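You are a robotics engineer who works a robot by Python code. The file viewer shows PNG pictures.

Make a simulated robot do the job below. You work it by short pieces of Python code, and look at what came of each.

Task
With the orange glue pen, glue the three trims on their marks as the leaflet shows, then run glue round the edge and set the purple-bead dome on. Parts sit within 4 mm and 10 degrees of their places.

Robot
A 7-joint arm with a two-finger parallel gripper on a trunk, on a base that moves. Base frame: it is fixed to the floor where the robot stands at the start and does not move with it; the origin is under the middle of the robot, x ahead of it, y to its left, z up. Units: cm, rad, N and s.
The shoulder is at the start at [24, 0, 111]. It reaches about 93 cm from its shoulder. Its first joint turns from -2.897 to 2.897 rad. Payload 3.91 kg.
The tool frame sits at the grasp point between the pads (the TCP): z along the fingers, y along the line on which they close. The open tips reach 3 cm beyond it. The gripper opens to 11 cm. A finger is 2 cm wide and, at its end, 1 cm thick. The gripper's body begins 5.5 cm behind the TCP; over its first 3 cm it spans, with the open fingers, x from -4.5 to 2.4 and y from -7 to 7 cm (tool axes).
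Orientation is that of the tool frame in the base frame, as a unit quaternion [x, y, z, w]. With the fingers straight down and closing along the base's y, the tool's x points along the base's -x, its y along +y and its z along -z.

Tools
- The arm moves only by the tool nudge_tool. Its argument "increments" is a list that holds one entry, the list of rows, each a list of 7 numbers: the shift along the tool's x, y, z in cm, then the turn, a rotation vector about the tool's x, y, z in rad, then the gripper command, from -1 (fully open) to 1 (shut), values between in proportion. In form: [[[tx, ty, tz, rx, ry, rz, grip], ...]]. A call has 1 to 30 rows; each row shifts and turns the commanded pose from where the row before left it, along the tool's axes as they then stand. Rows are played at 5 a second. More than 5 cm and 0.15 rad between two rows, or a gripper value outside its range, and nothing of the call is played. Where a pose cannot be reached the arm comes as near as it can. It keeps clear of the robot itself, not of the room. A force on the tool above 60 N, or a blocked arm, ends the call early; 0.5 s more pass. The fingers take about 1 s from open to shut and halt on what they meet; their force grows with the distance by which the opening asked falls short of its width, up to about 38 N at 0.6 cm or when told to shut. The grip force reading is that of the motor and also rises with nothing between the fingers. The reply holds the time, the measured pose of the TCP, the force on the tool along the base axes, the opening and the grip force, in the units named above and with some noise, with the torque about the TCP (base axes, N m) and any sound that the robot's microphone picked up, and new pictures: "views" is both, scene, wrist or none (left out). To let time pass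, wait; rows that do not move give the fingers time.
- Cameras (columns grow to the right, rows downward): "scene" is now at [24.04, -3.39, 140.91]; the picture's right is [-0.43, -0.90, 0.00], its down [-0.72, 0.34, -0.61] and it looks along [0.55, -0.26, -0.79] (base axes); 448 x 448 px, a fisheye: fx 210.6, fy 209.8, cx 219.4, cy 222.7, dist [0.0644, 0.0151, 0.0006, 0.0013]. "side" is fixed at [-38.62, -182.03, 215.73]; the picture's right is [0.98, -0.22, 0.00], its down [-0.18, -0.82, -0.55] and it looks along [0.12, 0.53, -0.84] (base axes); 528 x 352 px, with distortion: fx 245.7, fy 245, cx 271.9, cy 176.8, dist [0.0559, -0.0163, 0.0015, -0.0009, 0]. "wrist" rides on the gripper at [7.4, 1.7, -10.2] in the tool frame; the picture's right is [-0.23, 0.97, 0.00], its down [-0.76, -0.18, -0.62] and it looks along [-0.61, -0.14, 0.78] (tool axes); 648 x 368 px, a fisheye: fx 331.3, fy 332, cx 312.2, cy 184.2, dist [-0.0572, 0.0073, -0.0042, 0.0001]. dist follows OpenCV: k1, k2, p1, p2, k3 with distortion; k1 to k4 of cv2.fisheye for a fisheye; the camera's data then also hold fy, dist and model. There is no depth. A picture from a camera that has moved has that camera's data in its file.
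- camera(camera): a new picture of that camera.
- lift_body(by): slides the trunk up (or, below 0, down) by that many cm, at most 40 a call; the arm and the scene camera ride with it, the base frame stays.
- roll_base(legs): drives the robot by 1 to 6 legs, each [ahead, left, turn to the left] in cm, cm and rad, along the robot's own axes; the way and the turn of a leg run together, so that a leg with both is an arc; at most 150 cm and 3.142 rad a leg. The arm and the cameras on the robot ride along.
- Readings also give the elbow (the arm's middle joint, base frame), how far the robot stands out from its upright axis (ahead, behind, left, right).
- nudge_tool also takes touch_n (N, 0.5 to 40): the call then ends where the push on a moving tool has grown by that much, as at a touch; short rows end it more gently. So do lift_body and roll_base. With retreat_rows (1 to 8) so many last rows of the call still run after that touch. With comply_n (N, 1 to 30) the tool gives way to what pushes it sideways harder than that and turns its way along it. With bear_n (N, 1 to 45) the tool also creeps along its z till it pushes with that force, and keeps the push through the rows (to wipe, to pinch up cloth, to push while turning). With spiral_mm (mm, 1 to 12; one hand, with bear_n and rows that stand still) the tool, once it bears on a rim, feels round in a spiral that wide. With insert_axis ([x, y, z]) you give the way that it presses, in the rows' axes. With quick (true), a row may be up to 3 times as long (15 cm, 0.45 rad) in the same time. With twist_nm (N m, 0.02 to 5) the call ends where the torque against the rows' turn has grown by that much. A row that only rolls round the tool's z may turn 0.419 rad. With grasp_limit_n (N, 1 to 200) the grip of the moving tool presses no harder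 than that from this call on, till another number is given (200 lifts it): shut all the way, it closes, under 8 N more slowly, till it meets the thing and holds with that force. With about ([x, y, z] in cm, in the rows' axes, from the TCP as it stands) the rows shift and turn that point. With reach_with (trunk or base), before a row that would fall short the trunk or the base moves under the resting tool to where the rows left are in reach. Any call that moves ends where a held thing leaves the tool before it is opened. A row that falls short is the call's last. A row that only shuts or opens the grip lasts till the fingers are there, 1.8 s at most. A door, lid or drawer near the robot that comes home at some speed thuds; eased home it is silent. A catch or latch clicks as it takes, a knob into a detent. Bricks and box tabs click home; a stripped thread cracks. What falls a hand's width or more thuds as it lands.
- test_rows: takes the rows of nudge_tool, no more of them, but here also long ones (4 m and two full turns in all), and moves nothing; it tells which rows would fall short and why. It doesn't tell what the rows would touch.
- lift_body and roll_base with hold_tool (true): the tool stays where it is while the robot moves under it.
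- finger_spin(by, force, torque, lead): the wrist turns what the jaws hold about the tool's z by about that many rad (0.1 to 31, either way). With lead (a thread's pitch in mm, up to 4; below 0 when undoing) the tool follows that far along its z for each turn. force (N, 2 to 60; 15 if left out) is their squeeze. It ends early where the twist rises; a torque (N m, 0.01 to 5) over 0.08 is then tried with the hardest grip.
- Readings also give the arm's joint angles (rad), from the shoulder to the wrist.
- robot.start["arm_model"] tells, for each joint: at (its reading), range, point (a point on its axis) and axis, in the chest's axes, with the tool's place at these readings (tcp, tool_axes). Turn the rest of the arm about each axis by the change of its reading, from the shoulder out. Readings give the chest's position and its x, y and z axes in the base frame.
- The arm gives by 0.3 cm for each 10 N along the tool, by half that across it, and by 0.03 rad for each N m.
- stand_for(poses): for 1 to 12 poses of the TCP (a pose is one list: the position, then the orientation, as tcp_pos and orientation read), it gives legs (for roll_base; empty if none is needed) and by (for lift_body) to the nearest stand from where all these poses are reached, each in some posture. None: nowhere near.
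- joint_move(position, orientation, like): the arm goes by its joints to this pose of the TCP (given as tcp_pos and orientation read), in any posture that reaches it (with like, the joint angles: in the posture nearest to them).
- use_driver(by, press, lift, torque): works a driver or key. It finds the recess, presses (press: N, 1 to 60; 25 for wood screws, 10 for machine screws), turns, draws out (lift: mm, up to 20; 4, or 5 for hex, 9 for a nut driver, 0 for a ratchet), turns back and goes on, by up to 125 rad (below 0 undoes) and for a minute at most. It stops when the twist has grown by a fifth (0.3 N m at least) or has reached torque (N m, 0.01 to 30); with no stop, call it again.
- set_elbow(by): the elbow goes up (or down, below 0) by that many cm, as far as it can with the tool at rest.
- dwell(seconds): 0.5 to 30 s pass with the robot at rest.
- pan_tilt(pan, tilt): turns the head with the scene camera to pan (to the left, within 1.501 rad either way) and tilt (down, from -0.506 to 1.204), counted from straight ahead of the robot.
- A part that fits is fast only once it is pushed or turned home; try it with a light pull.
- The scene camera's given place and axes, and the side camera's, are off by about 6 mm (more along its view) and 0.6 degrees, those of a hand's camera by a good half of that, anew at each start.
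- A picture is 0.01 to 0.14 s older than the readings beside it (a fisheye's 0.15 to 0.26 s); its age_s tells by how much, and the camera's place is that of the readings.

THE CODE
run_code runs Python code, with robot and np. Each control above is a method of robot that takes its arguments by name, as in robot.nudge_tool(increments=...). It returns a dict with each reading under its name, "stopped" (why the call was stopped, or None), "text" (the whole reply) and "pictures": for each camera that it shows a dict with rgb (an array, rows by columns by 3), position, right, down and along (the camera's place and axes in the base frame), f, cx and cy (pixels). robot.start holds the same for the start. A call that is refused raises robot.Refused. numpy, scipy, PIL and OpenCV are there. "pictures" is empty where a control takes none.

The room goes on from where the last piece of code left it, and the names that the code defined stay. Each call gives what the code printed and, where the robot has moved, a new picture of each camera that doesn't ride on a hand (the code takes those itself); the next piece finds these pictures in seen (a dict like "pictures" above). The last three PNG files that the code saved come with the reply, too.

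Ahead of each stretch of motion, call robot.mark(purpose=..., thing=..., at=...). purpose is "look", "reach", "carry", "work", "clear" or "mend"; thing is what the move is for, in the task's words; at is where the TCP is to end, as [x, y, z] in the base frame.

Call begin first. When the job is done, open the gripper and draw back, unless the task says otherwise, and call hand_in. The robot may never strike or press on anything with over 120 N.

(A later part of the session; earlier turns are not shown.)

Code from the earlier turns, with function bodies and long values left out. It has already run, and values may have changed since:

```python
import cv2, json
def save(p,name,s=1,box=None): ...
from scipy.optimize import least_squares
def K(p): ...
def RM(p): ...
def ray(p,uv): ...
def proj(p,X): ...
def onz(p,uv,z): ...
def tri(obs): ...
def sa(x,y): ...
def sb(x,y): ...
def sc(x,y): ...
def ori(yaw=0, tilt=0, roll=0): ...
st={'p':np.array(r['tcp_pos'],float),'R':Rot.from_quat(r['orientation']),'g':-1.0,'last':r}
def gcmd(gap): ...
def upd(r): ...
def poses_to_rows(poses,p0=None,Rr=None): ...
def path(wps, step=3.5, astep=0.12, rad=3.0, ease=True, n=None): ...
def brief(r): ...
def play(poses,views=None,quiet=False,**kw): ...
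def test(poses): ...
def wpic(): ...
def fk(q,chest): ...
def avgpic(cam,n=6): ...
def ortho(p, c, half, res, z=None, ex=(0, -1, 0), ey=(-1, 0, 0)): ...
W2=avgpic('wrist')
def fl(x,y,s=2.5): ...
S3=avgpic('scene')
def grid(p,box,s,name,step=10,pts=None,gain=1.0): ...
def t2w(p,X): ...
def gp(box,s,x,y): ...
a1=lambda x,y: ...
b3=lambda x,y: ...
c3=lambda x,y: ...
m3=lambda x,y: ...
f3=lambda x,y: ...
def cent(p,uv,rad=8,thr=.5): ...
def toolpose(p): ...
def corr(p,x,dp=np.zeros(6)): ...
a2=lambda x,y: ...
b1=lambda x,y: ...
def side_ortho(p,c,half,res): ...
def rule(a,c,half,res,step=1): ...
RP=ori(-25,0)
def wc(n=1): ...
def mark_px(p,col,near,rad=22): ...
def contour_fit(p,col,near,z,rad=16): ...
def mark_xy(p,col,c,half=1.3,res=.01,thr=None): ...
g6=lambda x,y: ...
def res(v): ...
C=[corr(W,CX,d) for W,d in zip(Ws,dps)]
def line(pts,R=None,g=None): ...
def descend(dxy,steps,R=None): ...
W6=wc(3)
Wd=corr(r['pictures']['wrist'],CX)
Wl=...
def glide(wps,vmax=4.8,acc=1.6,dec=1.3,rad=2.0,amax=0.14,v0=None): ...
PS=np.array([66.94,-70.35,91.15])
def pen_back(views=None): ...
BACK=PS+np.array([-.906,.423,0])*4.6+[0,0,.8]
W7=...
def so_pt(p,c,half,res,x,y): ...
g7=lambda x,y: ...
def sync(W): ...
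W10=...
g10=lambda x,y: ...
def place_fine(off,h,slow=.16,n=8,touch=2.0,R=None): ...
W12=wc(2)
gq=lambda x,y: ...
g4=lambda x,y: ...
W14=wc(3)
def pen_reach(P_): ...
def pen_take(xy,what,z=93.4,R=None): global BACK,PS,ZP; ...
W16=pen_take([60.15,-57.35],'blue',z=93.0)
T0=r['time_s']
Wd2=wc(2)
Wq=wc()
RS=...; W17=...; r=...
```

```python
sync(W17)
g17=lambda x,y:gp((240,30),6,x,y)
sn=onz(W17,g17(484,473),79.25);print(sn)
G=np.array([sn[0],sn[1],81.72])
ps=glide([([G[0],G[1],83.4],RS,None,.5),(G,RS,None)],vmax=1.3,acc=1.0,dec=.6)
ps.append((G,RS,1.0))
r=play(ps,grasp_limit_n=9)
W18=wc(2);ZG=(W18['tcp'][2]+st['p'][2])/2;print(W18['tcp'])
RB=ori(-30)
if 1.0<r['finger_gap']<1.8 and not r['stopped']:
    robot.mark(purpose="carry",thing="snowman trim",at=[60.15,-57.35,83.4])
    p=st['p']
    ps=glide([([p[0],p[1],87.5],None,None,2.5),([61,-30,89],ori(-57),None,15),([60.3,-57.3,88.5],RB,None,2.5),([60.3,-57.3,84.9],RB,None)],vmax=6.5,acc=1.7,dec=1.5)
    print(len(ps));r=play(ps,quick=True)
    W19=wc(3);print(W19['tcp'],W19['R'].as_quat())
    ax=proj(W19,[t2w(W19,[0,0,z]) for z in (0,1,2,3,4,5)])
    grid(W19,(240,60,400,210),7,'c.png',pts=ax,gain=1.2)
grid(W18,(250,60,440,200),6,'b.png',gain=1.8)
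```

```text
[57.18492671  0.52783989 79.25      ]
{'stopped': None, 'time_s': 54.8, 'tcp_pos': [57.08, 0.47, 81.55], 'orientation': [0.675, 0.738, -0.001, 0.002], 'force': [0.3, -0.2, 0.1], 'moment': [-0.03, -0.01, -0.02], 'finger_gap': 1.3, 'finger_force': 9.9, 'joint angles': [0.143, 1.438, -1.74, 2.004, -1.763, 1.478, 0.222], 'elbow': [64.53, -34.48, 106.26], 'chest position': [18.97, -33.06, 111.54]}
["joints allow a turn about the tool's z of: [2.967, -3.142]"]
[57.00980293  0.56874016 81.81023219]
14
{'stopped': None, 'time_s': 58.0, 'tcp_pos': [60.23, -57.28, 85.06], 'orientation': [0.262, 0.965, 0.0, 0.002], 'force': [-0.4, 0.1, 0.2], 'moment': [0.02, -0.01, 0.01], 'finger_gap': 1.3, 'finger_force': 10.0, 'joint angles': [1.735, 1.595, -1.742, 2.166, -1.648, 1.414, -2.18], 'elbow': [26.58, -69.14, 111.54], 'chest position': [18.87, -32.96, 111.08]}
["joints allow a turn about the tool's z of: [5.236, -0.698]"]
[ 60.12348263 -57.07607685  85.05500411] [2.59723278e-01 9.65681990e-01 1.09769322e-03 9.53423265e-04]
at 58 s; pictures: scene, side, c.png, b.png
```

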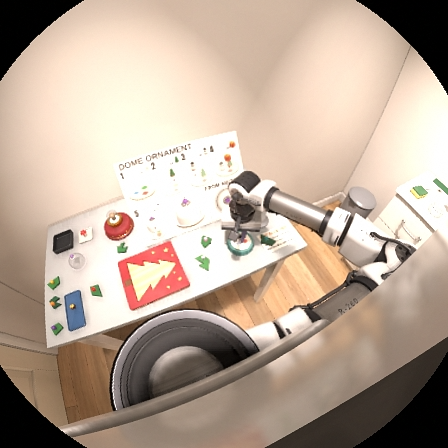

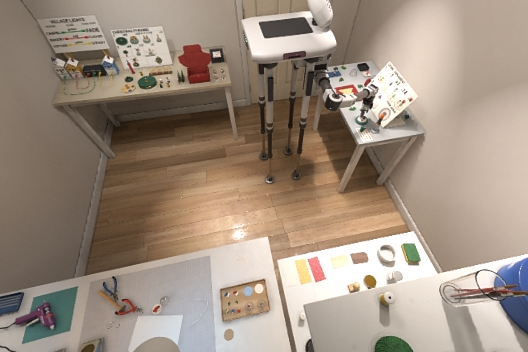

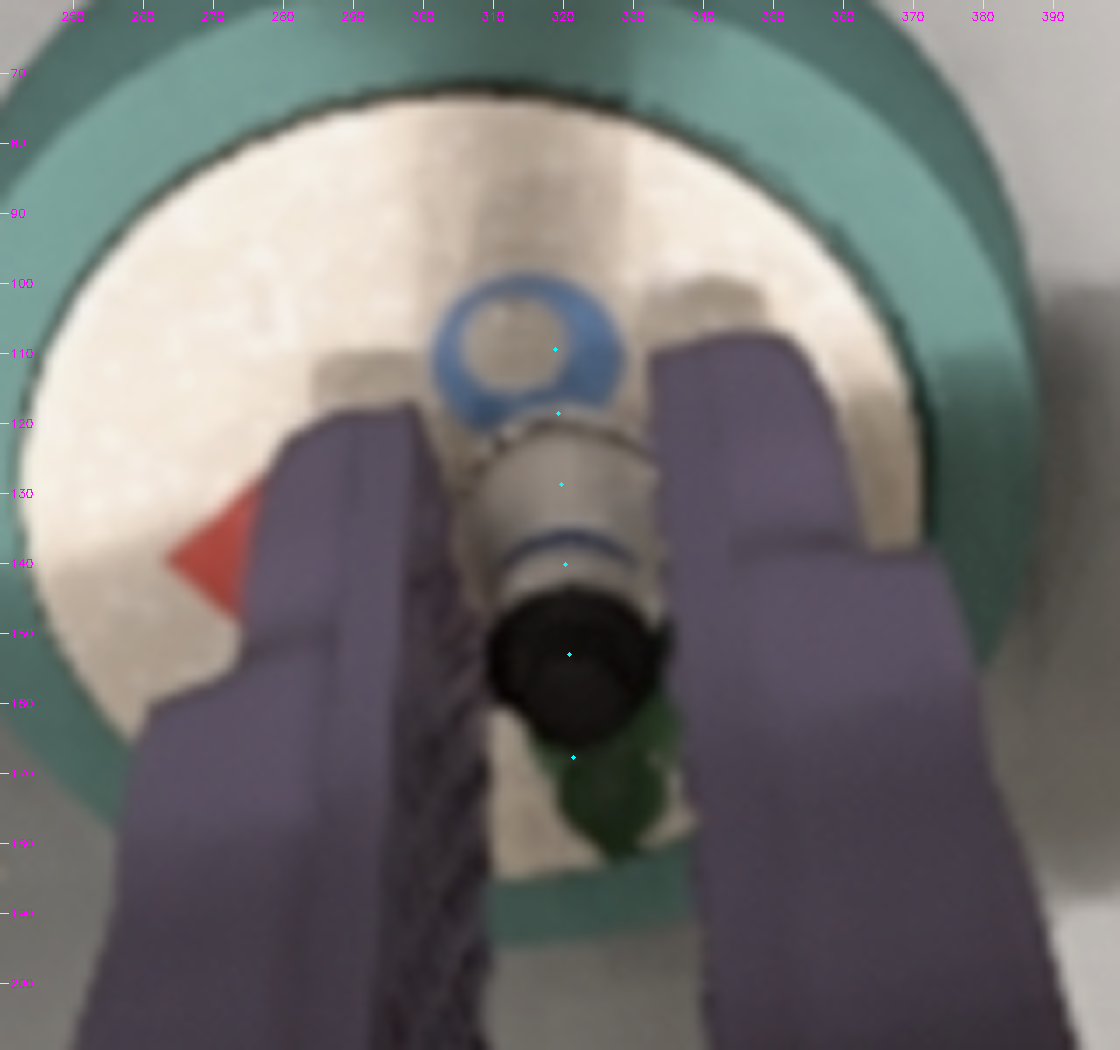

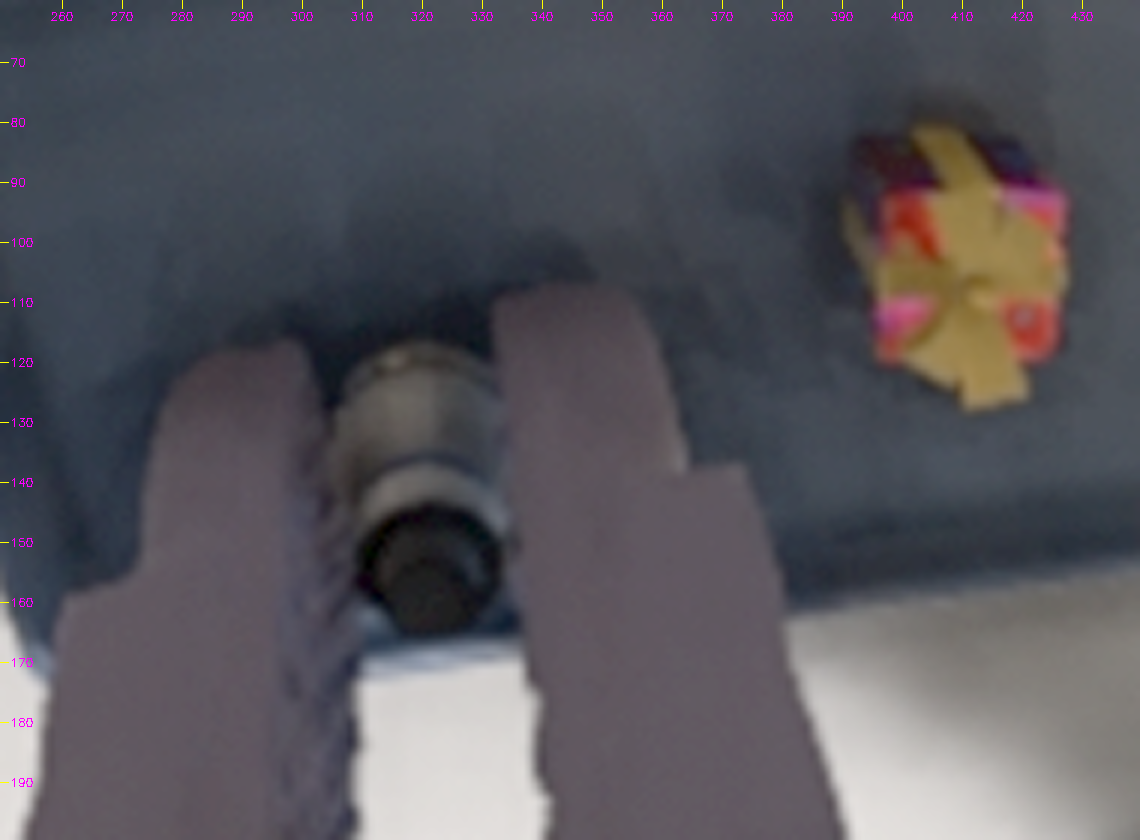

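```python
ZD=80.15
def in_tool(W,uv,zt):
    o=W['R'].inv().apply(W['position']-W['tcp']);d=W['R'].inv().apply(ray(W,uv));return o+d*(zt-o[2])/d[2]
g19=lambda x,y:gp((240,60),7,x,y)
FT=in_tool(W19,(319.8,130.5),3.2);print(FT)
def circ(W,pts,z,r=None):
    P_=onz(W,pts,z)[:,:2]
    f=least_squares(lambda c:np.linalg.norm(P_-c[:2],axis=1)-(c[2] if r is None else r),np.r_[P_.mean(0),1 if r is None else r]);return f.x.round(3),np.abs(f.fun).max().round(3)
c,e=circ(W19,[g19(432,360),g19(460,297),g19(525,272),g19(595,297),g19(625,355),g19(608,402),g19(455,415)],ZD);print(c,e)
off=c[:2]-t2w(W19,FT)[:2];print(off)
sync(W19)
r=play(descend(off,[.55,.45,.2]))
W20=wc(2);print(W20['tcp'])
grid(W20,(260,70,380,180),9,'c.png',pts=[proj(W20,np.r_[t2w(W20,FT)[:2],ZD])],gain=1.2)
```

```text
[-0.20501244 -0.03908257  3.2       ]
[ 60.021 -57.233   0.688] 0.01
[-0.26794859 -0.02547393]
{'stopped': None, 'time_s': 59.1, 'tcp_pos': [59.91, -57.3, 83.71], 'orientation': [0.262, 0.965, 0.0, 0.002], 'force': [-0.2, -0.5, -0.3], 'moment': [0.02, -0.01, 0.01], 'finger_gap': 1.3, 'finger_force': 10.1, 'joint angles': [1.742, 1.571, -1.766, 2.164, -1.682, 1.407, -2.183], 'elbow': [26.43, -68.94, 110.4], 'chest position': [18.87, -32.96, 111.09]}
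["joints allow a turn about the tool's z of: [5.236, -0.698]"]
[ 59.85680839 -57.18939081  83.80906277]
at 59 s; pictures: scene, side, c.png
```

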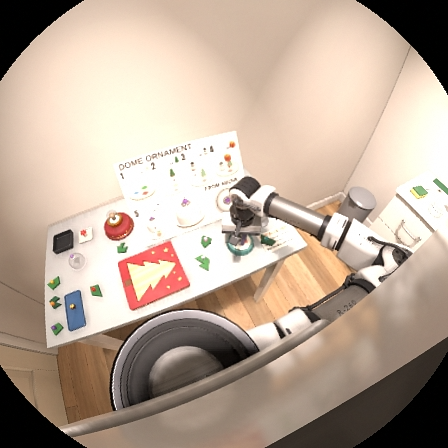

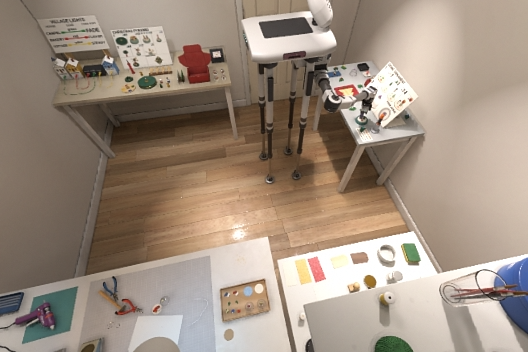

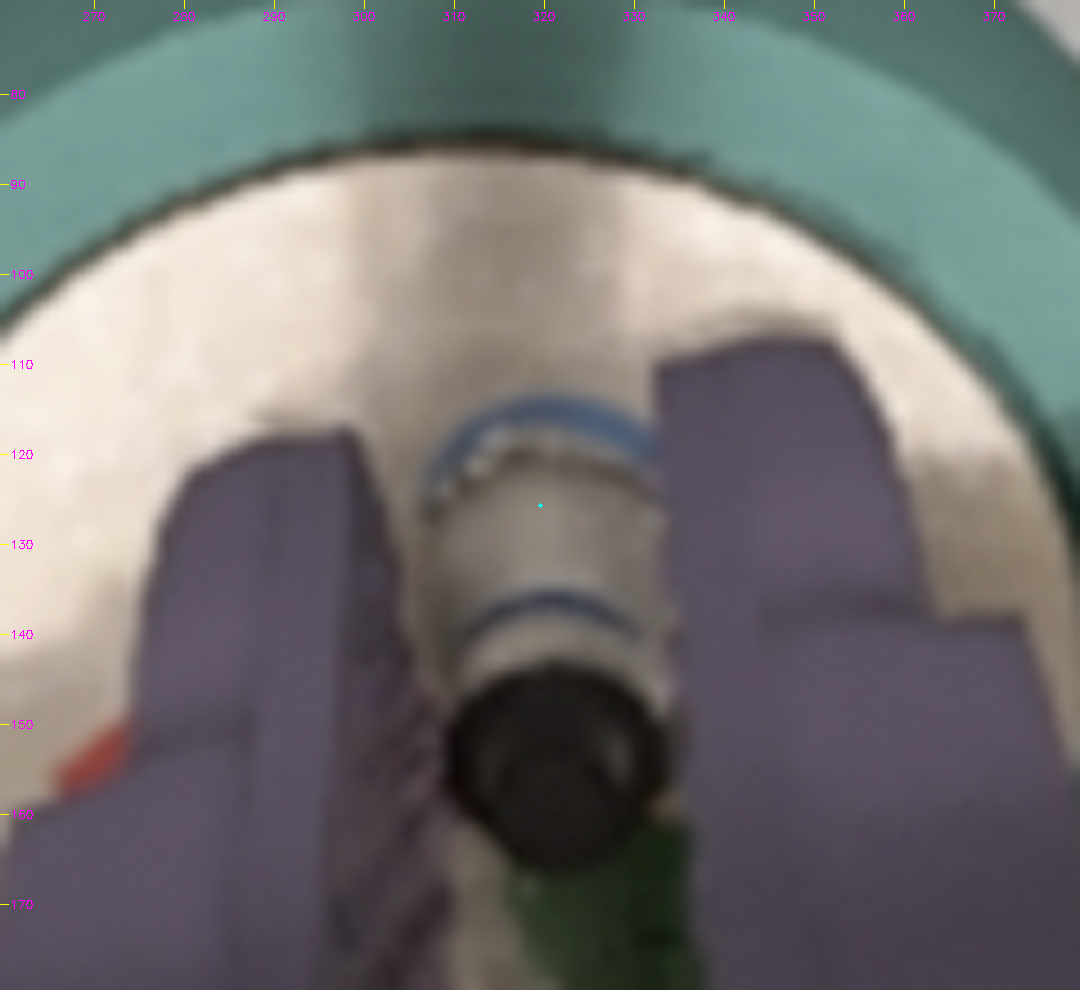

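```python
r=play(descend([0.04,0.0],[.2]+[.15]*7),touch_n=2.0)
print('age of dot',r['time_s']-T0+.6)
if r['stopped']:
    p=st['p']+[0,0,-.17]
    r=play(line([p,p,p,p]))
W21=wc(2);print(W21['tcp'])
grid(W21,(260,70,380,180),9,'c.png',gain=1.2)
```

```text
{'stopped': "stopped in row 5: the force on the tool changed by as much as was asked; the commanded pose now lies on the row's line, as far along as the tool got", 'time_s': 60.5, 'tcp_pos': [60.02, -57.35, 83.17], 'orientation': [0.262, 0.965, 0.0, 0.002], 'force': [0.5, 0.2, 0.2], 'moment': [0.0, 0.02, -0.02], 'finger_gap': 1.3, 'finger_force': 9.4, 'joint angles': [1.74, 1.566, -1.777, 2.161, -1.691, 1.401, -2.183], 'elbow': [26.33, -68.92, 110.04], 'chest position': [18.87, -32.96, 111.08]}
["joints allow a turn about the tool's z of: [5.236, -0.698]", "stopped in row 5: the force on the tool changed by as much as was asked; the commanded pose now lies on the row's line, as far along as the tool got"]
age of dot 15.399999999999997
{'stopped': None, 'time_s': 61.4, 'tcp_pos': [60.03, -57.36, 83.17], 'orientation': [0.262, 0.965, 0.0, 0.001], 'force': [-2.4, -0.3, 4.5], 'moment': [0.02, 0.0, -0.04], 'finger_gap': 1.3, 'finger_force': 9.9, 'joint angles': [1.738, 1.566, -1.777, 2.159, -1.691, 1.401, -2.183], 'elbow': [26.33, -68.92, 110.04], 'chest position': [18.83, -32.94, 111.1]}
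['mean force: [-2.13, 0.31, 4.8]', "joints allow a turn about the tool's z of: [5.236, -0.698]"]
[ 59.89438365 -57.16942353  83.33099547]
at 61 s; pictures: scene, side, c.png
```

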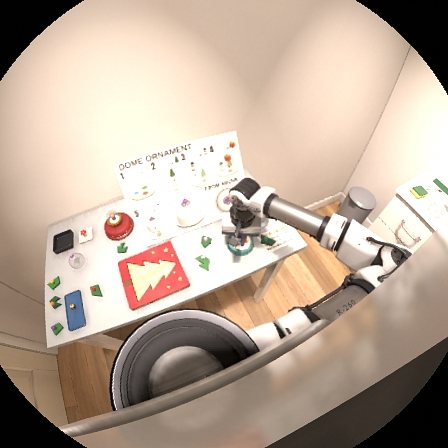

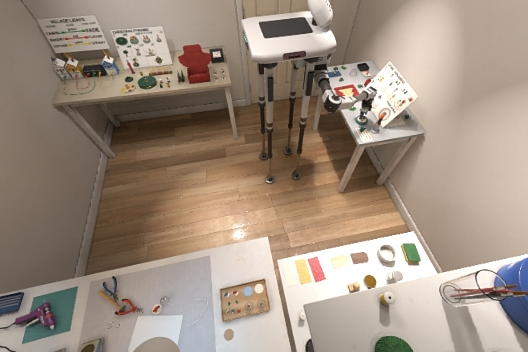

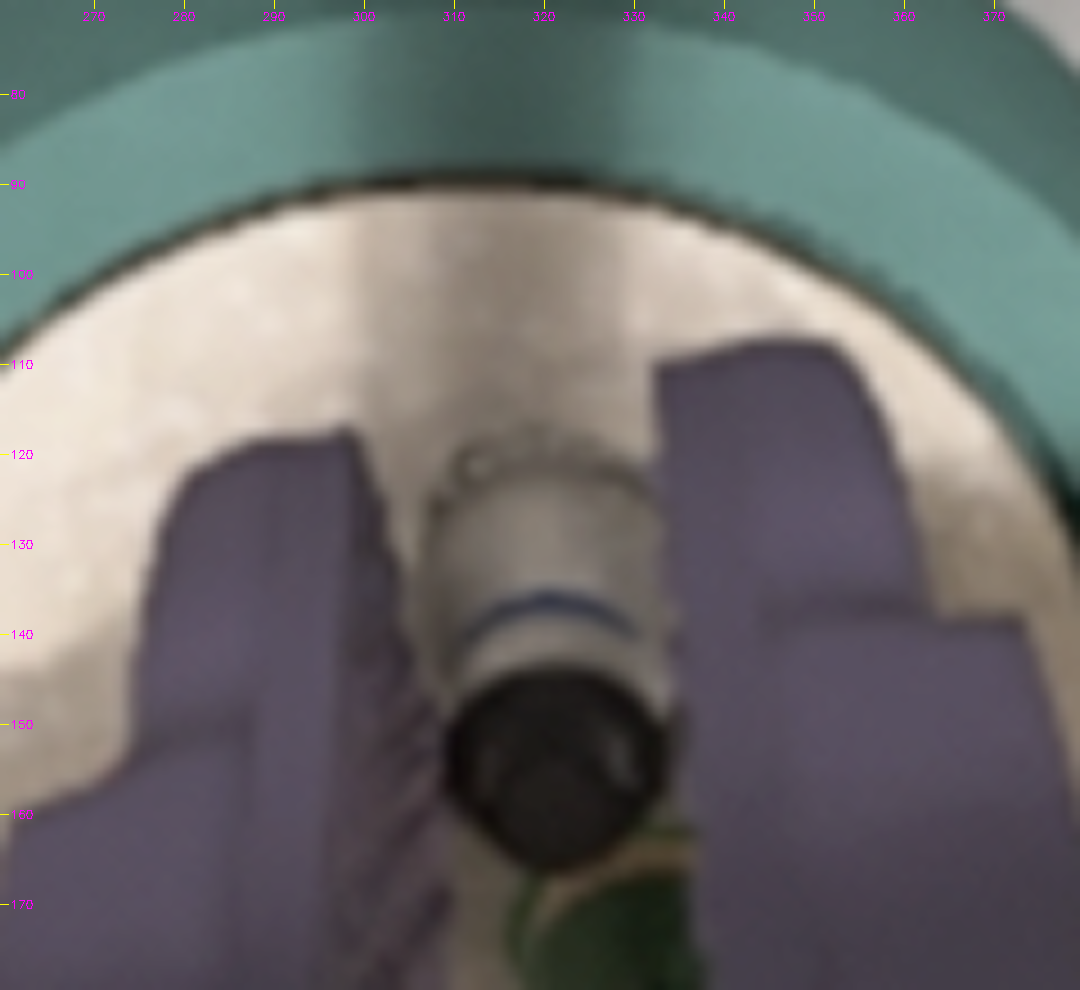

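```python
robot.mark(purpose="clear",thing="snowman trim",at=[60.0,-57.35,87.5])
p=st['p']+[-.04,0,.15]
ps=[(p,st['R'],gcmd(2.7))]*2+line([p+[0,0,.8],p+[0,0,2.4],p+[0,0,4.2]],g=gcmd(2.7))
r=play(ps)
W22=wc(3)
grid(W22,(240,30,400,180),6,'c.png',gain=1.2)
ey=-np.array([15.2,0,26.0]);ey/=np.linalg.norm(ey)
save(np.hstack([ortho(p,[75.4,-33.3,82],(5,7),.025,ex=(0,-1,0),ey=ey) for p in (C[1],C[2],C[3])]),'a.png')
save(np.vstack([Wq['rgb'][::-1,::-1],W22['rgb'][::-1,::-1]]),'b.png',1.6)
```

```text
{'stopped': None, 'time_s': 62.9, 'tcp_pos': [59.75, -57.42, 87.45], 'orientation': [0.262, 0.965, 0.0, 0.002], 'force': [0.8, -0.3, -0.1], 'moment': [0.06, 0.0, 0.0], 'finger_gap': 2.67, 'finger_force': 0.2, 'joint angles': [1.752, 1.623, -1.688, 2.182, -1.595, 1.443, -2.189], 'elbow': [25.77, -69.07, 112.59], 'chest position': [18.87, -32.96, 111.09]}
["joints allow a turn about the tool's z of: [5.236, -0.698]"]
at 63 s; pictures: scene, side, c.png, a.png, b.png
```

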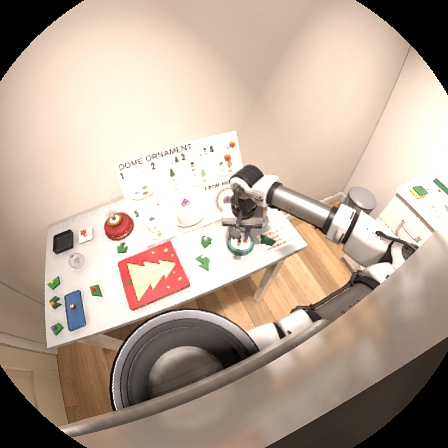

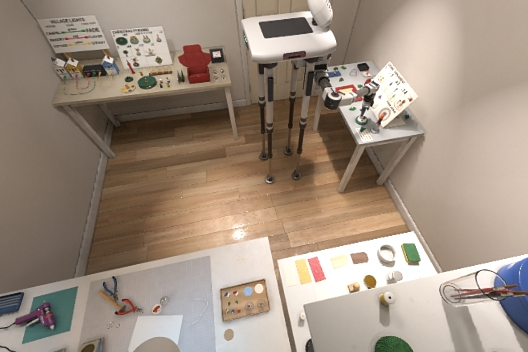

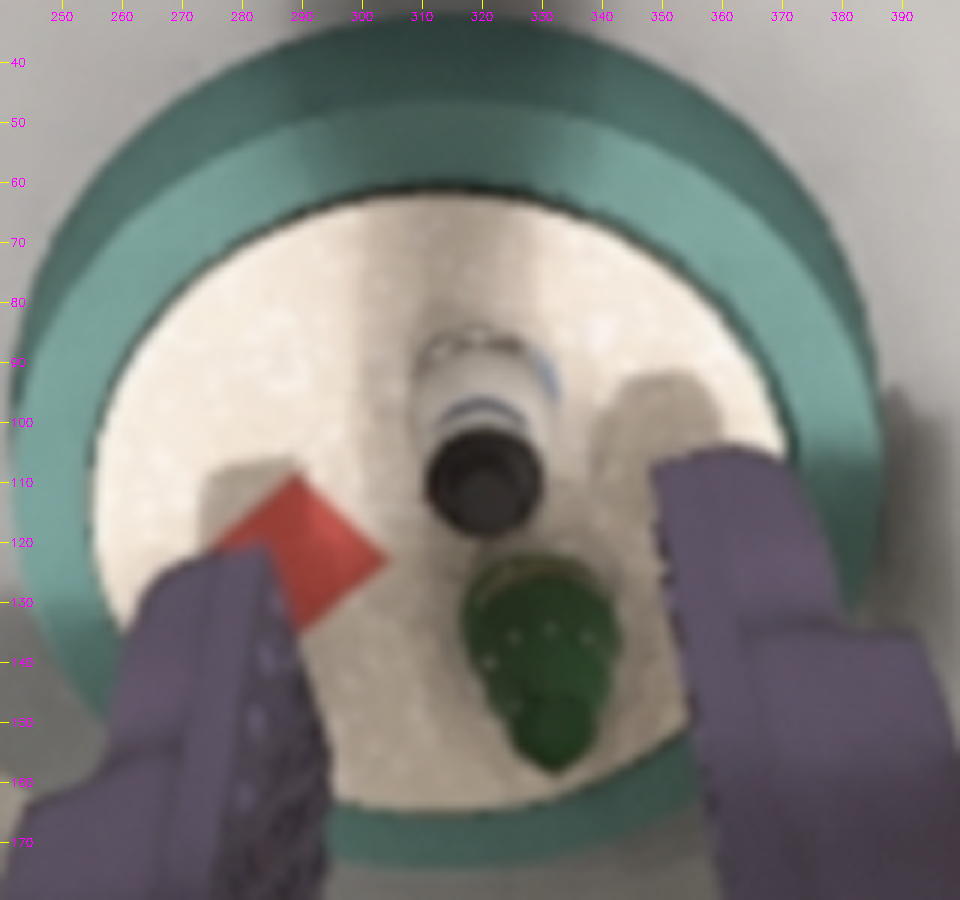

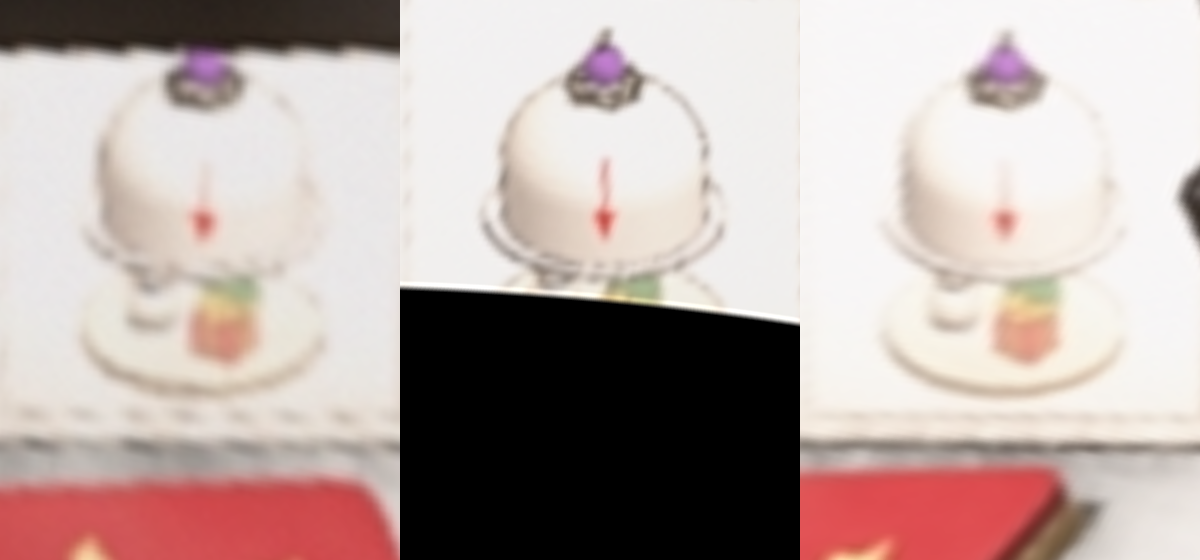

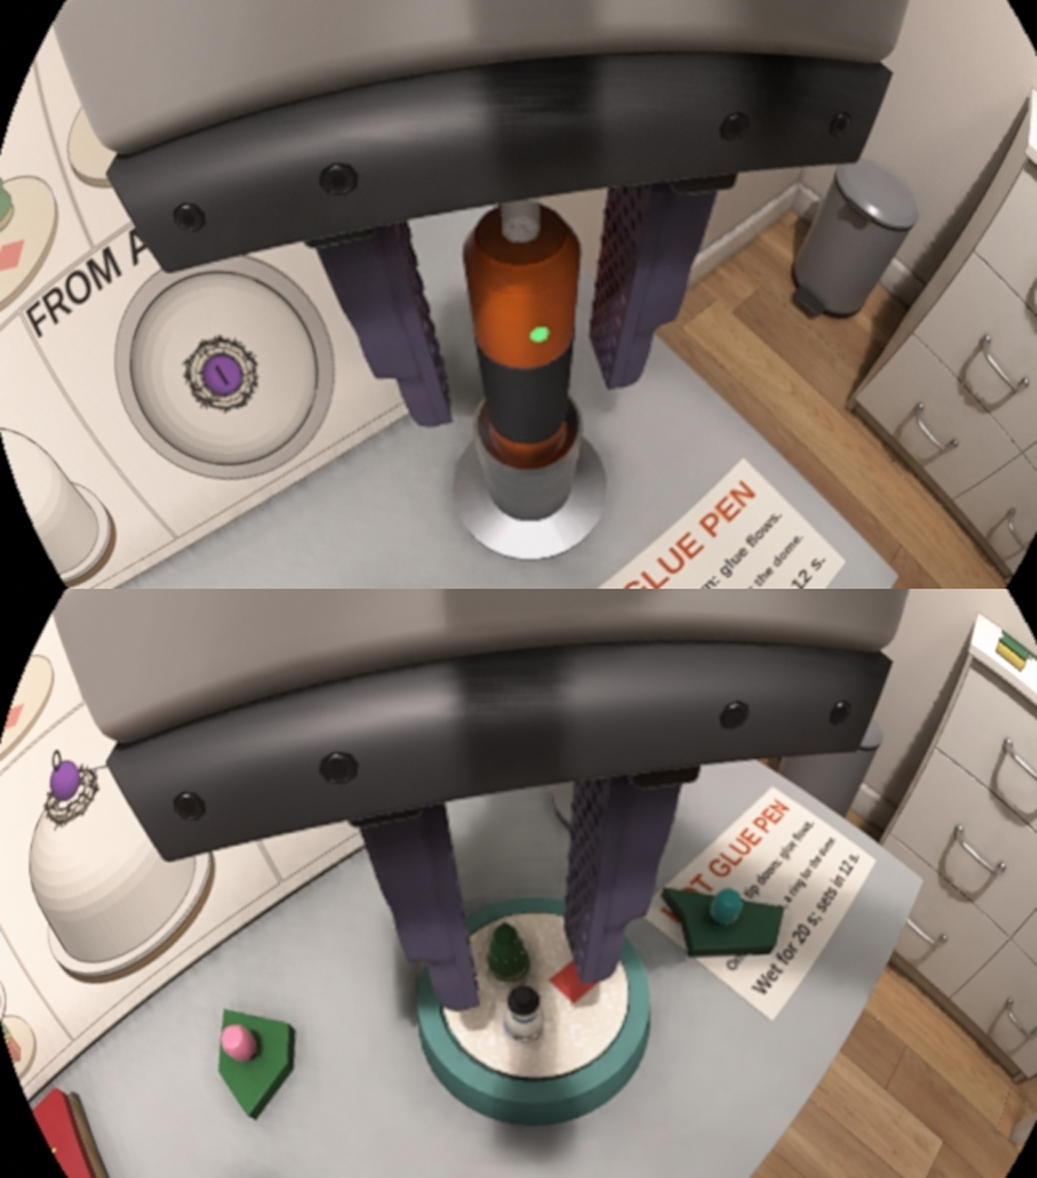

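```python
cands={'C1':C[1],'C3':C[3],'W6':W6,'Wd':Wd,'Wl':Wl,'W10':W10,'W12':W12,'W14':W14,'W16':W16,'Wd2':Wd2,'W19':W19,'W22':W22}
c=np.array([75.4,-33.3,82])+ey*1.0+np.array([0,-.5,0])
ims=[]
for k,p in cands.items():
    o=ortho(p,c,(2.4,2.4),.016,ex=(0,-1,0),ey=ey).astype(float)
    o=np.clip(255-(255-o*250/np.percentile(o,90))*1.7,0,255).astype(np.uint8).copy();cv2.putText(o,k,(3,14),0,.5,(0,0,255),1);ims.append(o)
save(np.vstack([np.hstack(ims[i:i+4]) for i in (0,4,8)]),'a.png')
grid(S3,(212,132,245,180),22,'b.png',step=0)
```

```text
code35:7: RuntimeWarning: divide by zero encountered in divide
  o=np.clip(255-(255-o*250/np.percentile(o,90))*1.7,0,255).astype(np.uint8).copy();cv2.putText(o,k,(3,14),0,.5,(0,0,255),1);ims.append(o)
code35:7: RuntimeWarning: invalid value encountered in divide
  o=np.clip(255-(255-o*250/np.percentile(o,90))*1.7,0,255).astype(np.uint8).copy();cv2.putText(o,k,(3,14),0,.5,(0,0,255),1);ims.append(o)
code35:7: RuntimeWarning: invalid value encountered in cast
  o=np.clip(255-(255-o*250/np.percentile(o,90))*1.7,0,255).astype(np.uint8).copy();cv2.putText(o,k,(3,14),0,.5,(0,0,255),1);ims.append(o)
at 63 s; pictures: a.png, b.png
```

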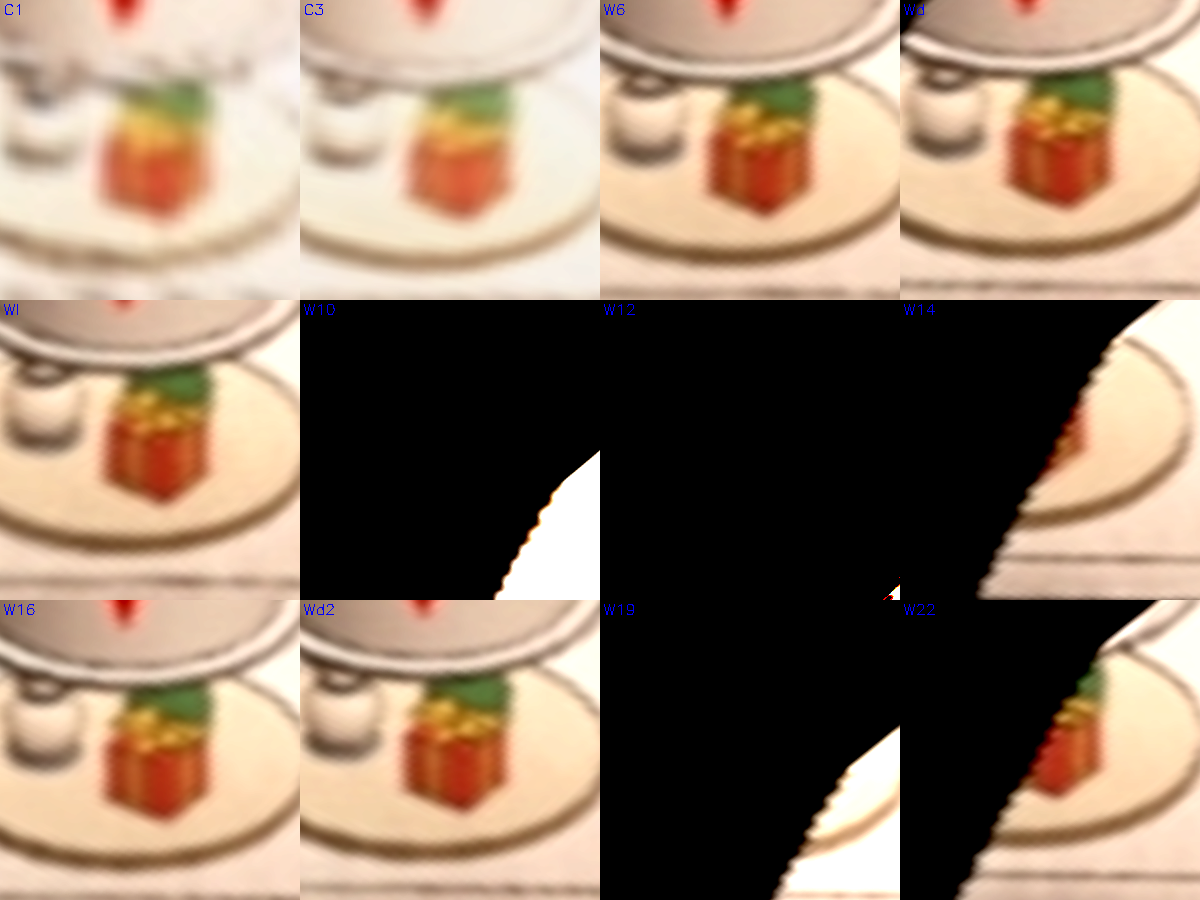

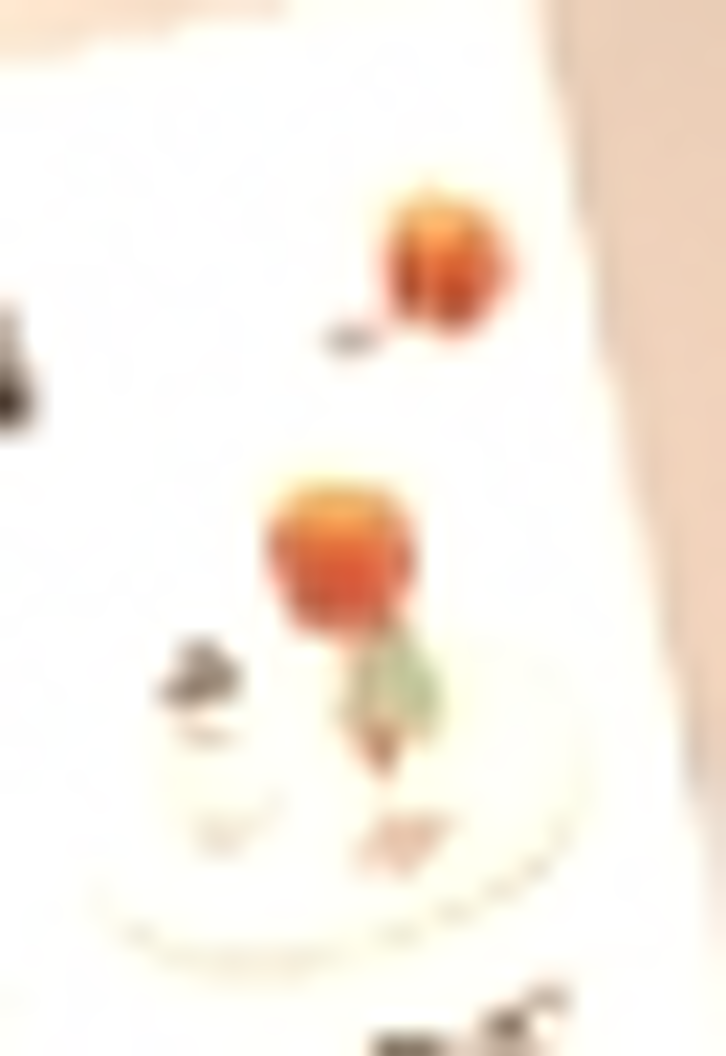

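```python
g18=lambda x,y:gp((250,60),6,x,y)
c18=[g18(*a) for a in [(881,190),(1069,192),(1058,357),(876,362)]]
c17=[g17(*a) for a in [(851,241),(1010,241),(1005,385),(848,388)]]
c7=[g7(*a) for a in [(458,278),(482,418),(326,447),(297,302)]]
for i in range(4): print(tri([(W18,c18[i]),(W17,c17[i]),(W7,c7[i])]))
def sq(P_):
    P_=np.array(P_)[:,:2];e=np.roll(P_,-1,0)-P_;a=np.arctan2(e[:,1],e[:,0]);a=np.degrees(np.angle(np.exp(4j*a).mean())/4)
    return P_.mean(0).round(2),np.linalg.norm(e,axis=1).round(2),a.round(1)
for W,cc in ((W18,c18),(W17,c17),(W7,c7)): print(sq(onz(W,cc,79.8)))
g14=lambda x,y:gp((240,10),7,x,y)
print('mark',sq(onz(W14,[g14(241,388),g14(354,511),g14(224,609),g14(110,492)],ZD)))
print('pen top',onz(Wq,gq(367,645),93.8).round(2))
W23=pen_reach([66.88,-70.3,91.05])
```

```text
(array([60.35,  2.53, 79.97]), [[0.9, -0.2], [0.1, 0.3], [-0.1, -0.9]])
(array([61.63,  2.42, 79.94]), [[-0.4, -0.5], [-0.5, 0.4], [0.2, 0.8]])
(array([61.55,  1.17, 80.  ]), [[-0.6, -0.4], [-0.3, 0.3], [0.2, 0.9]])
(array([60.23,  1.3 , 80.09]), [[0.2, -0.3], [0.1, 0.3], [0.1, -0.2]])
(array([60.99,  1.74]), array([1.35, 1.3 , 1.37, 1.32]), np.float64(-3.5))
(array([60.99,  1.79]), array([1.32, 1.29, 1.35, 1.3 ]), np.float64(-4.1))
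(array([60.99,  1.83]), array([1.21, 1.27, 1.26, 1.27]), np.float64(-4.6))
mark (array([ 60.23, -59.99]), array([1.38, 1.38, 1.38, 1.4 ]), np.float64(-0.4))
pen top [ 66.87 -70.34  93.8 ]
{'stopped': None, 'time_s': 64.9, 'tcp_pos': [67.19, -70.29, 90.91], 'orientation': [0.213, 0.977, 0.001, -0.002], 'force': [0.5, -0.2, -0.1], 'moment': [0.02, 0.01, -0.01], 'finger_gap': 4.59, 'finger_force': 0.0, 'joint angles': [1.607, 1.651, -1.634, 1.674, -1.494, 1.504, -2.651], 'elbow': [30.9, -68.9, 113.93], 'chest position': [18.87, -32.96, 111.09]}
["joints allow a turn about the tool's z of: [5.585, -0.349]"]
[ 66.90710138 -70.0574873   91.14431779]
at 65 s; pictures: scene, side, c.png
```

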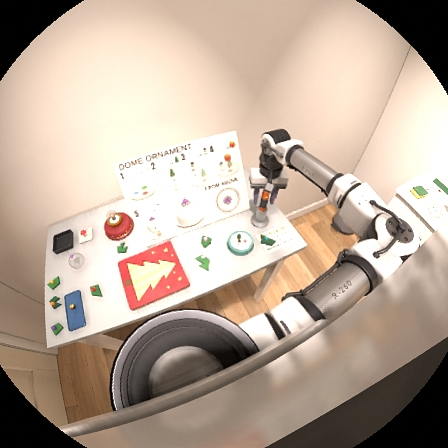

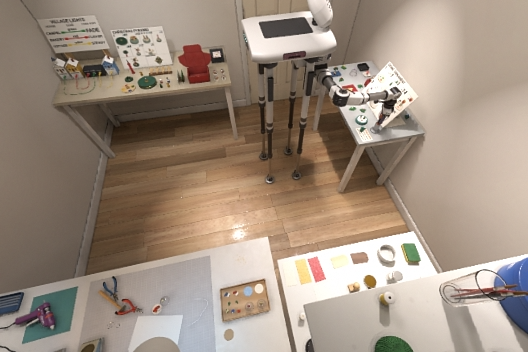

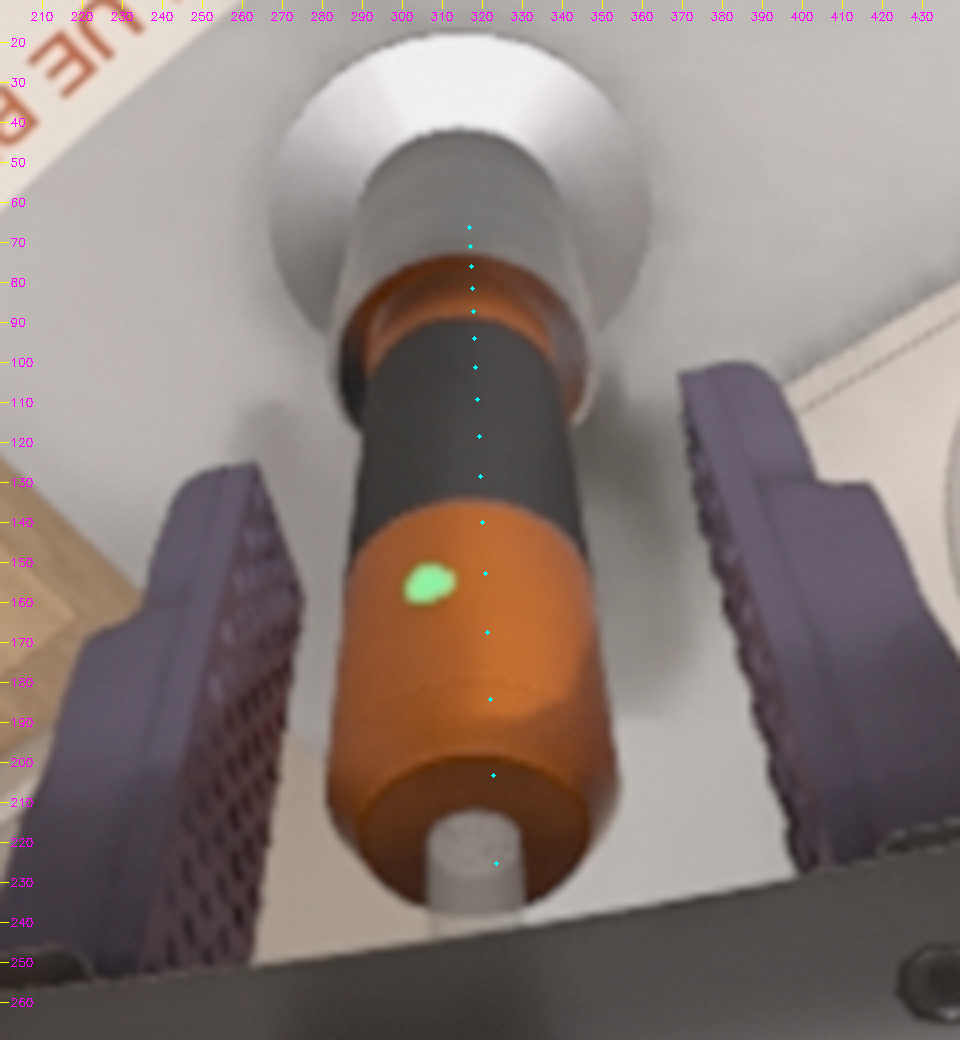

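```python
def pen_take(xy,dy=0,z=93.4,R=None):
    global PS,BACK,ZP
    r=play([(st['p']+st['R'].apply([0,dy,0]),st['R'],1.0)],grasp_limit_n=30)
    W=wc();ZP=(st['p'][2]+W['tcp'][2])/2;PS=np.r_[66.88,-70.33,ZP+.05];BACK=PS+np.array([-.906,.423,0])*4.6+[0,0,.8]
    if not 2.0<r['finger_gap']<2.7: return None
    robot.mark(purpose="carry",thing="orange glue pen",at=[xy[0],xy[1],z])
    p=st['p'];R=RP if R is None else R
    r=play(glide([(p+[0,0,8.6],RP,None,2.0),([xy[0],xy[1],98.6],R,None,2.5),([xy[0],xy[1],z],R,None)],vmax=3.4,acc=1.3,dec=1.0))
    W=wc(3);print(W['tcp'],W['R'].as_quat())
    ax=proj(W,[t2w(W,[0,0,z]) for z in np.arange(3,15,1.)])
    grid(W,(250,0,390,130),8,'c.png',pts=ax)
    return W
W24=pen_take([60.15,-59.92],dy=-.13,z=93.2)
```

```text
{'stopped': None, 'time_s': 66.0, 'tcp_pos': [67.01, -70.28, 91.03], 'orientation': [0.213, 0.977, 0.001, -0.002], 'force': [-1.2, -0.4, 0.9], 'moment': [-0.01, 0.03, 0.02], 'finger_gap': 2.35, 'finger_force': 28.2, 'joint angles': [1.609, 1.651, -1.635, 1.672, -1.496, 1.504, -2.653], 'elbow': [30.9, -68.9, 113.93], 'chest position': [18.87, -32.96, 111.09]}
["joints allow a turn about the tool's z of: [5.585, -0.349]"]
{'stopped': None, 'time_s': 68.6, 'tcp_pos': [60.17, -59.99, 93.24], 'orientation': [0.217, 0.976, -0.001, -0.001], 'force': [0.8, -0.4, -1.1], 'moment': [0.02, -0.01, 0.02], 'finger_gap': 2.32, 'finger_force': 27.7, 'joint angles': [1.773, 1.684, -1.573, 2.117, -1.475, 1.511, -2.363], 'elbow': [25.12, -68.68, 115.28], 'chest position': [18.94, -32.97, 111.45]}
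["joints allow a turn about the tool's z of: [4.363, -0.524]"]
[ 60.18368051 -59.88113834  93.119941  ] [ 2.17107412e-01  9.76145903e-01 -6.37316212e-04 -1.77217295e-03]
at 69 s; pictures: scene, side, c.png
```

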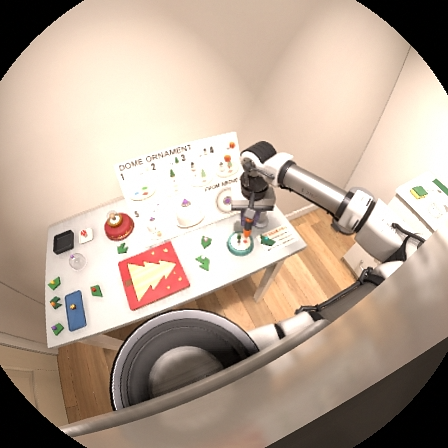

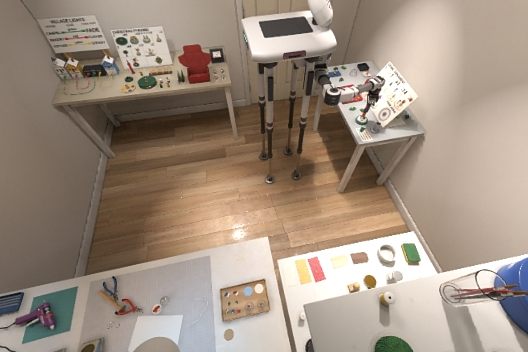

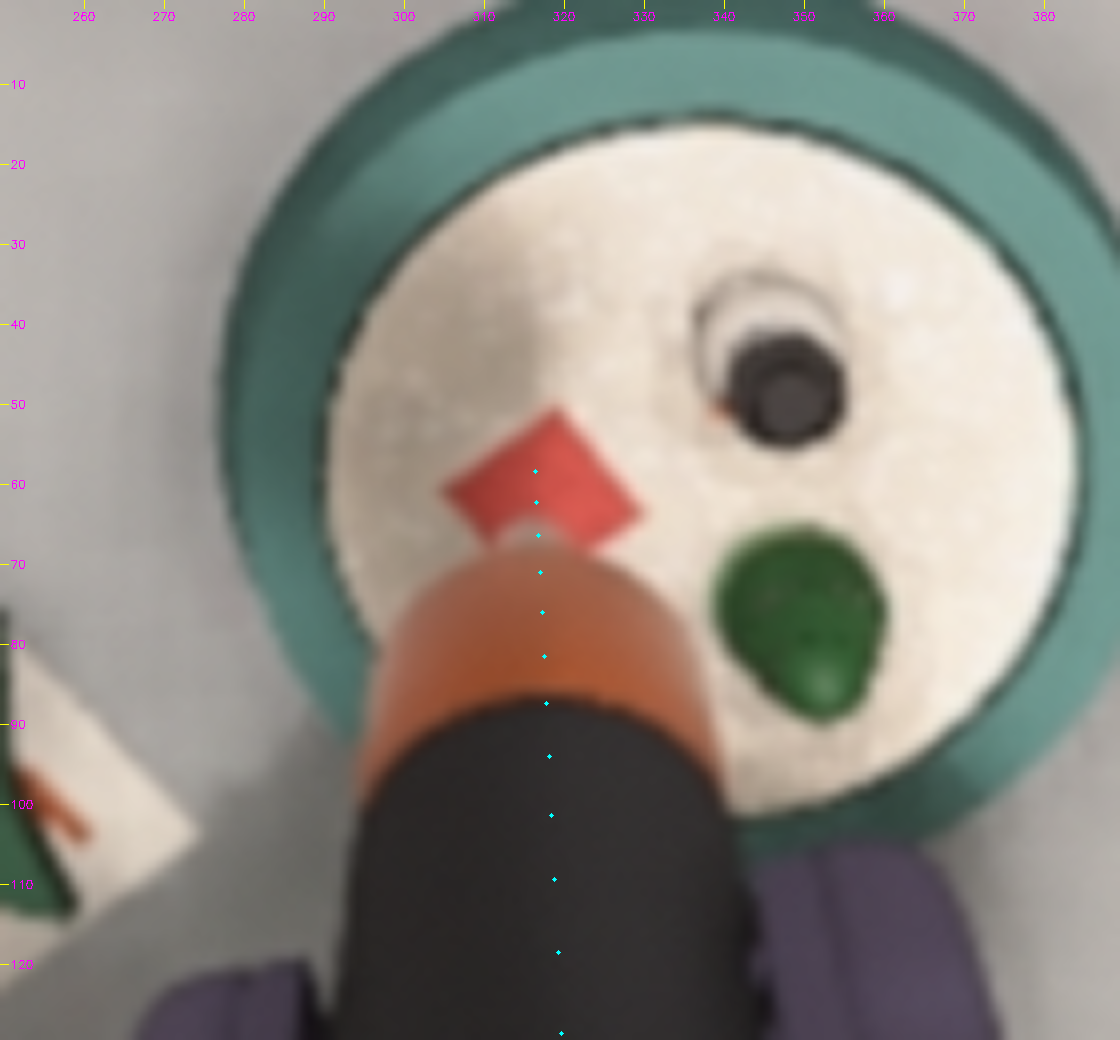

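```python
a=W2['rgb'][::-1,::-1]
def sat(o,k=2.5):
    o=o.astype(float);g=o.mean(2,keepdims=True);return np.clip(g+(o-g)*k,0,255).astype(np.uint8)
A=cv2.resize(np.ascontiguousarray(a[155:200,340:370]),None,fx=16,fy=16,interpolation=cv2.INTER_LANCZOS4)
B=cv2.resize(np.ascontiguousarray(a[115:160,380:410]),None,fx=16,fy=16,interpolation=cv2.INTER_LANCZOS4)
save(np.hstack([sat(A),sat(B)]),'a.png')
W24=wc(8)
save(np.hstack([ortho(W24,[60.9,-58.6,z],4,.014) for z in (80.15,82.0)]),'b.png')
save(W24['rgb'][::-1,::-1],'c.png',2)
```

```text
at 69 s; pictures: a.png, b.png, c.png
```

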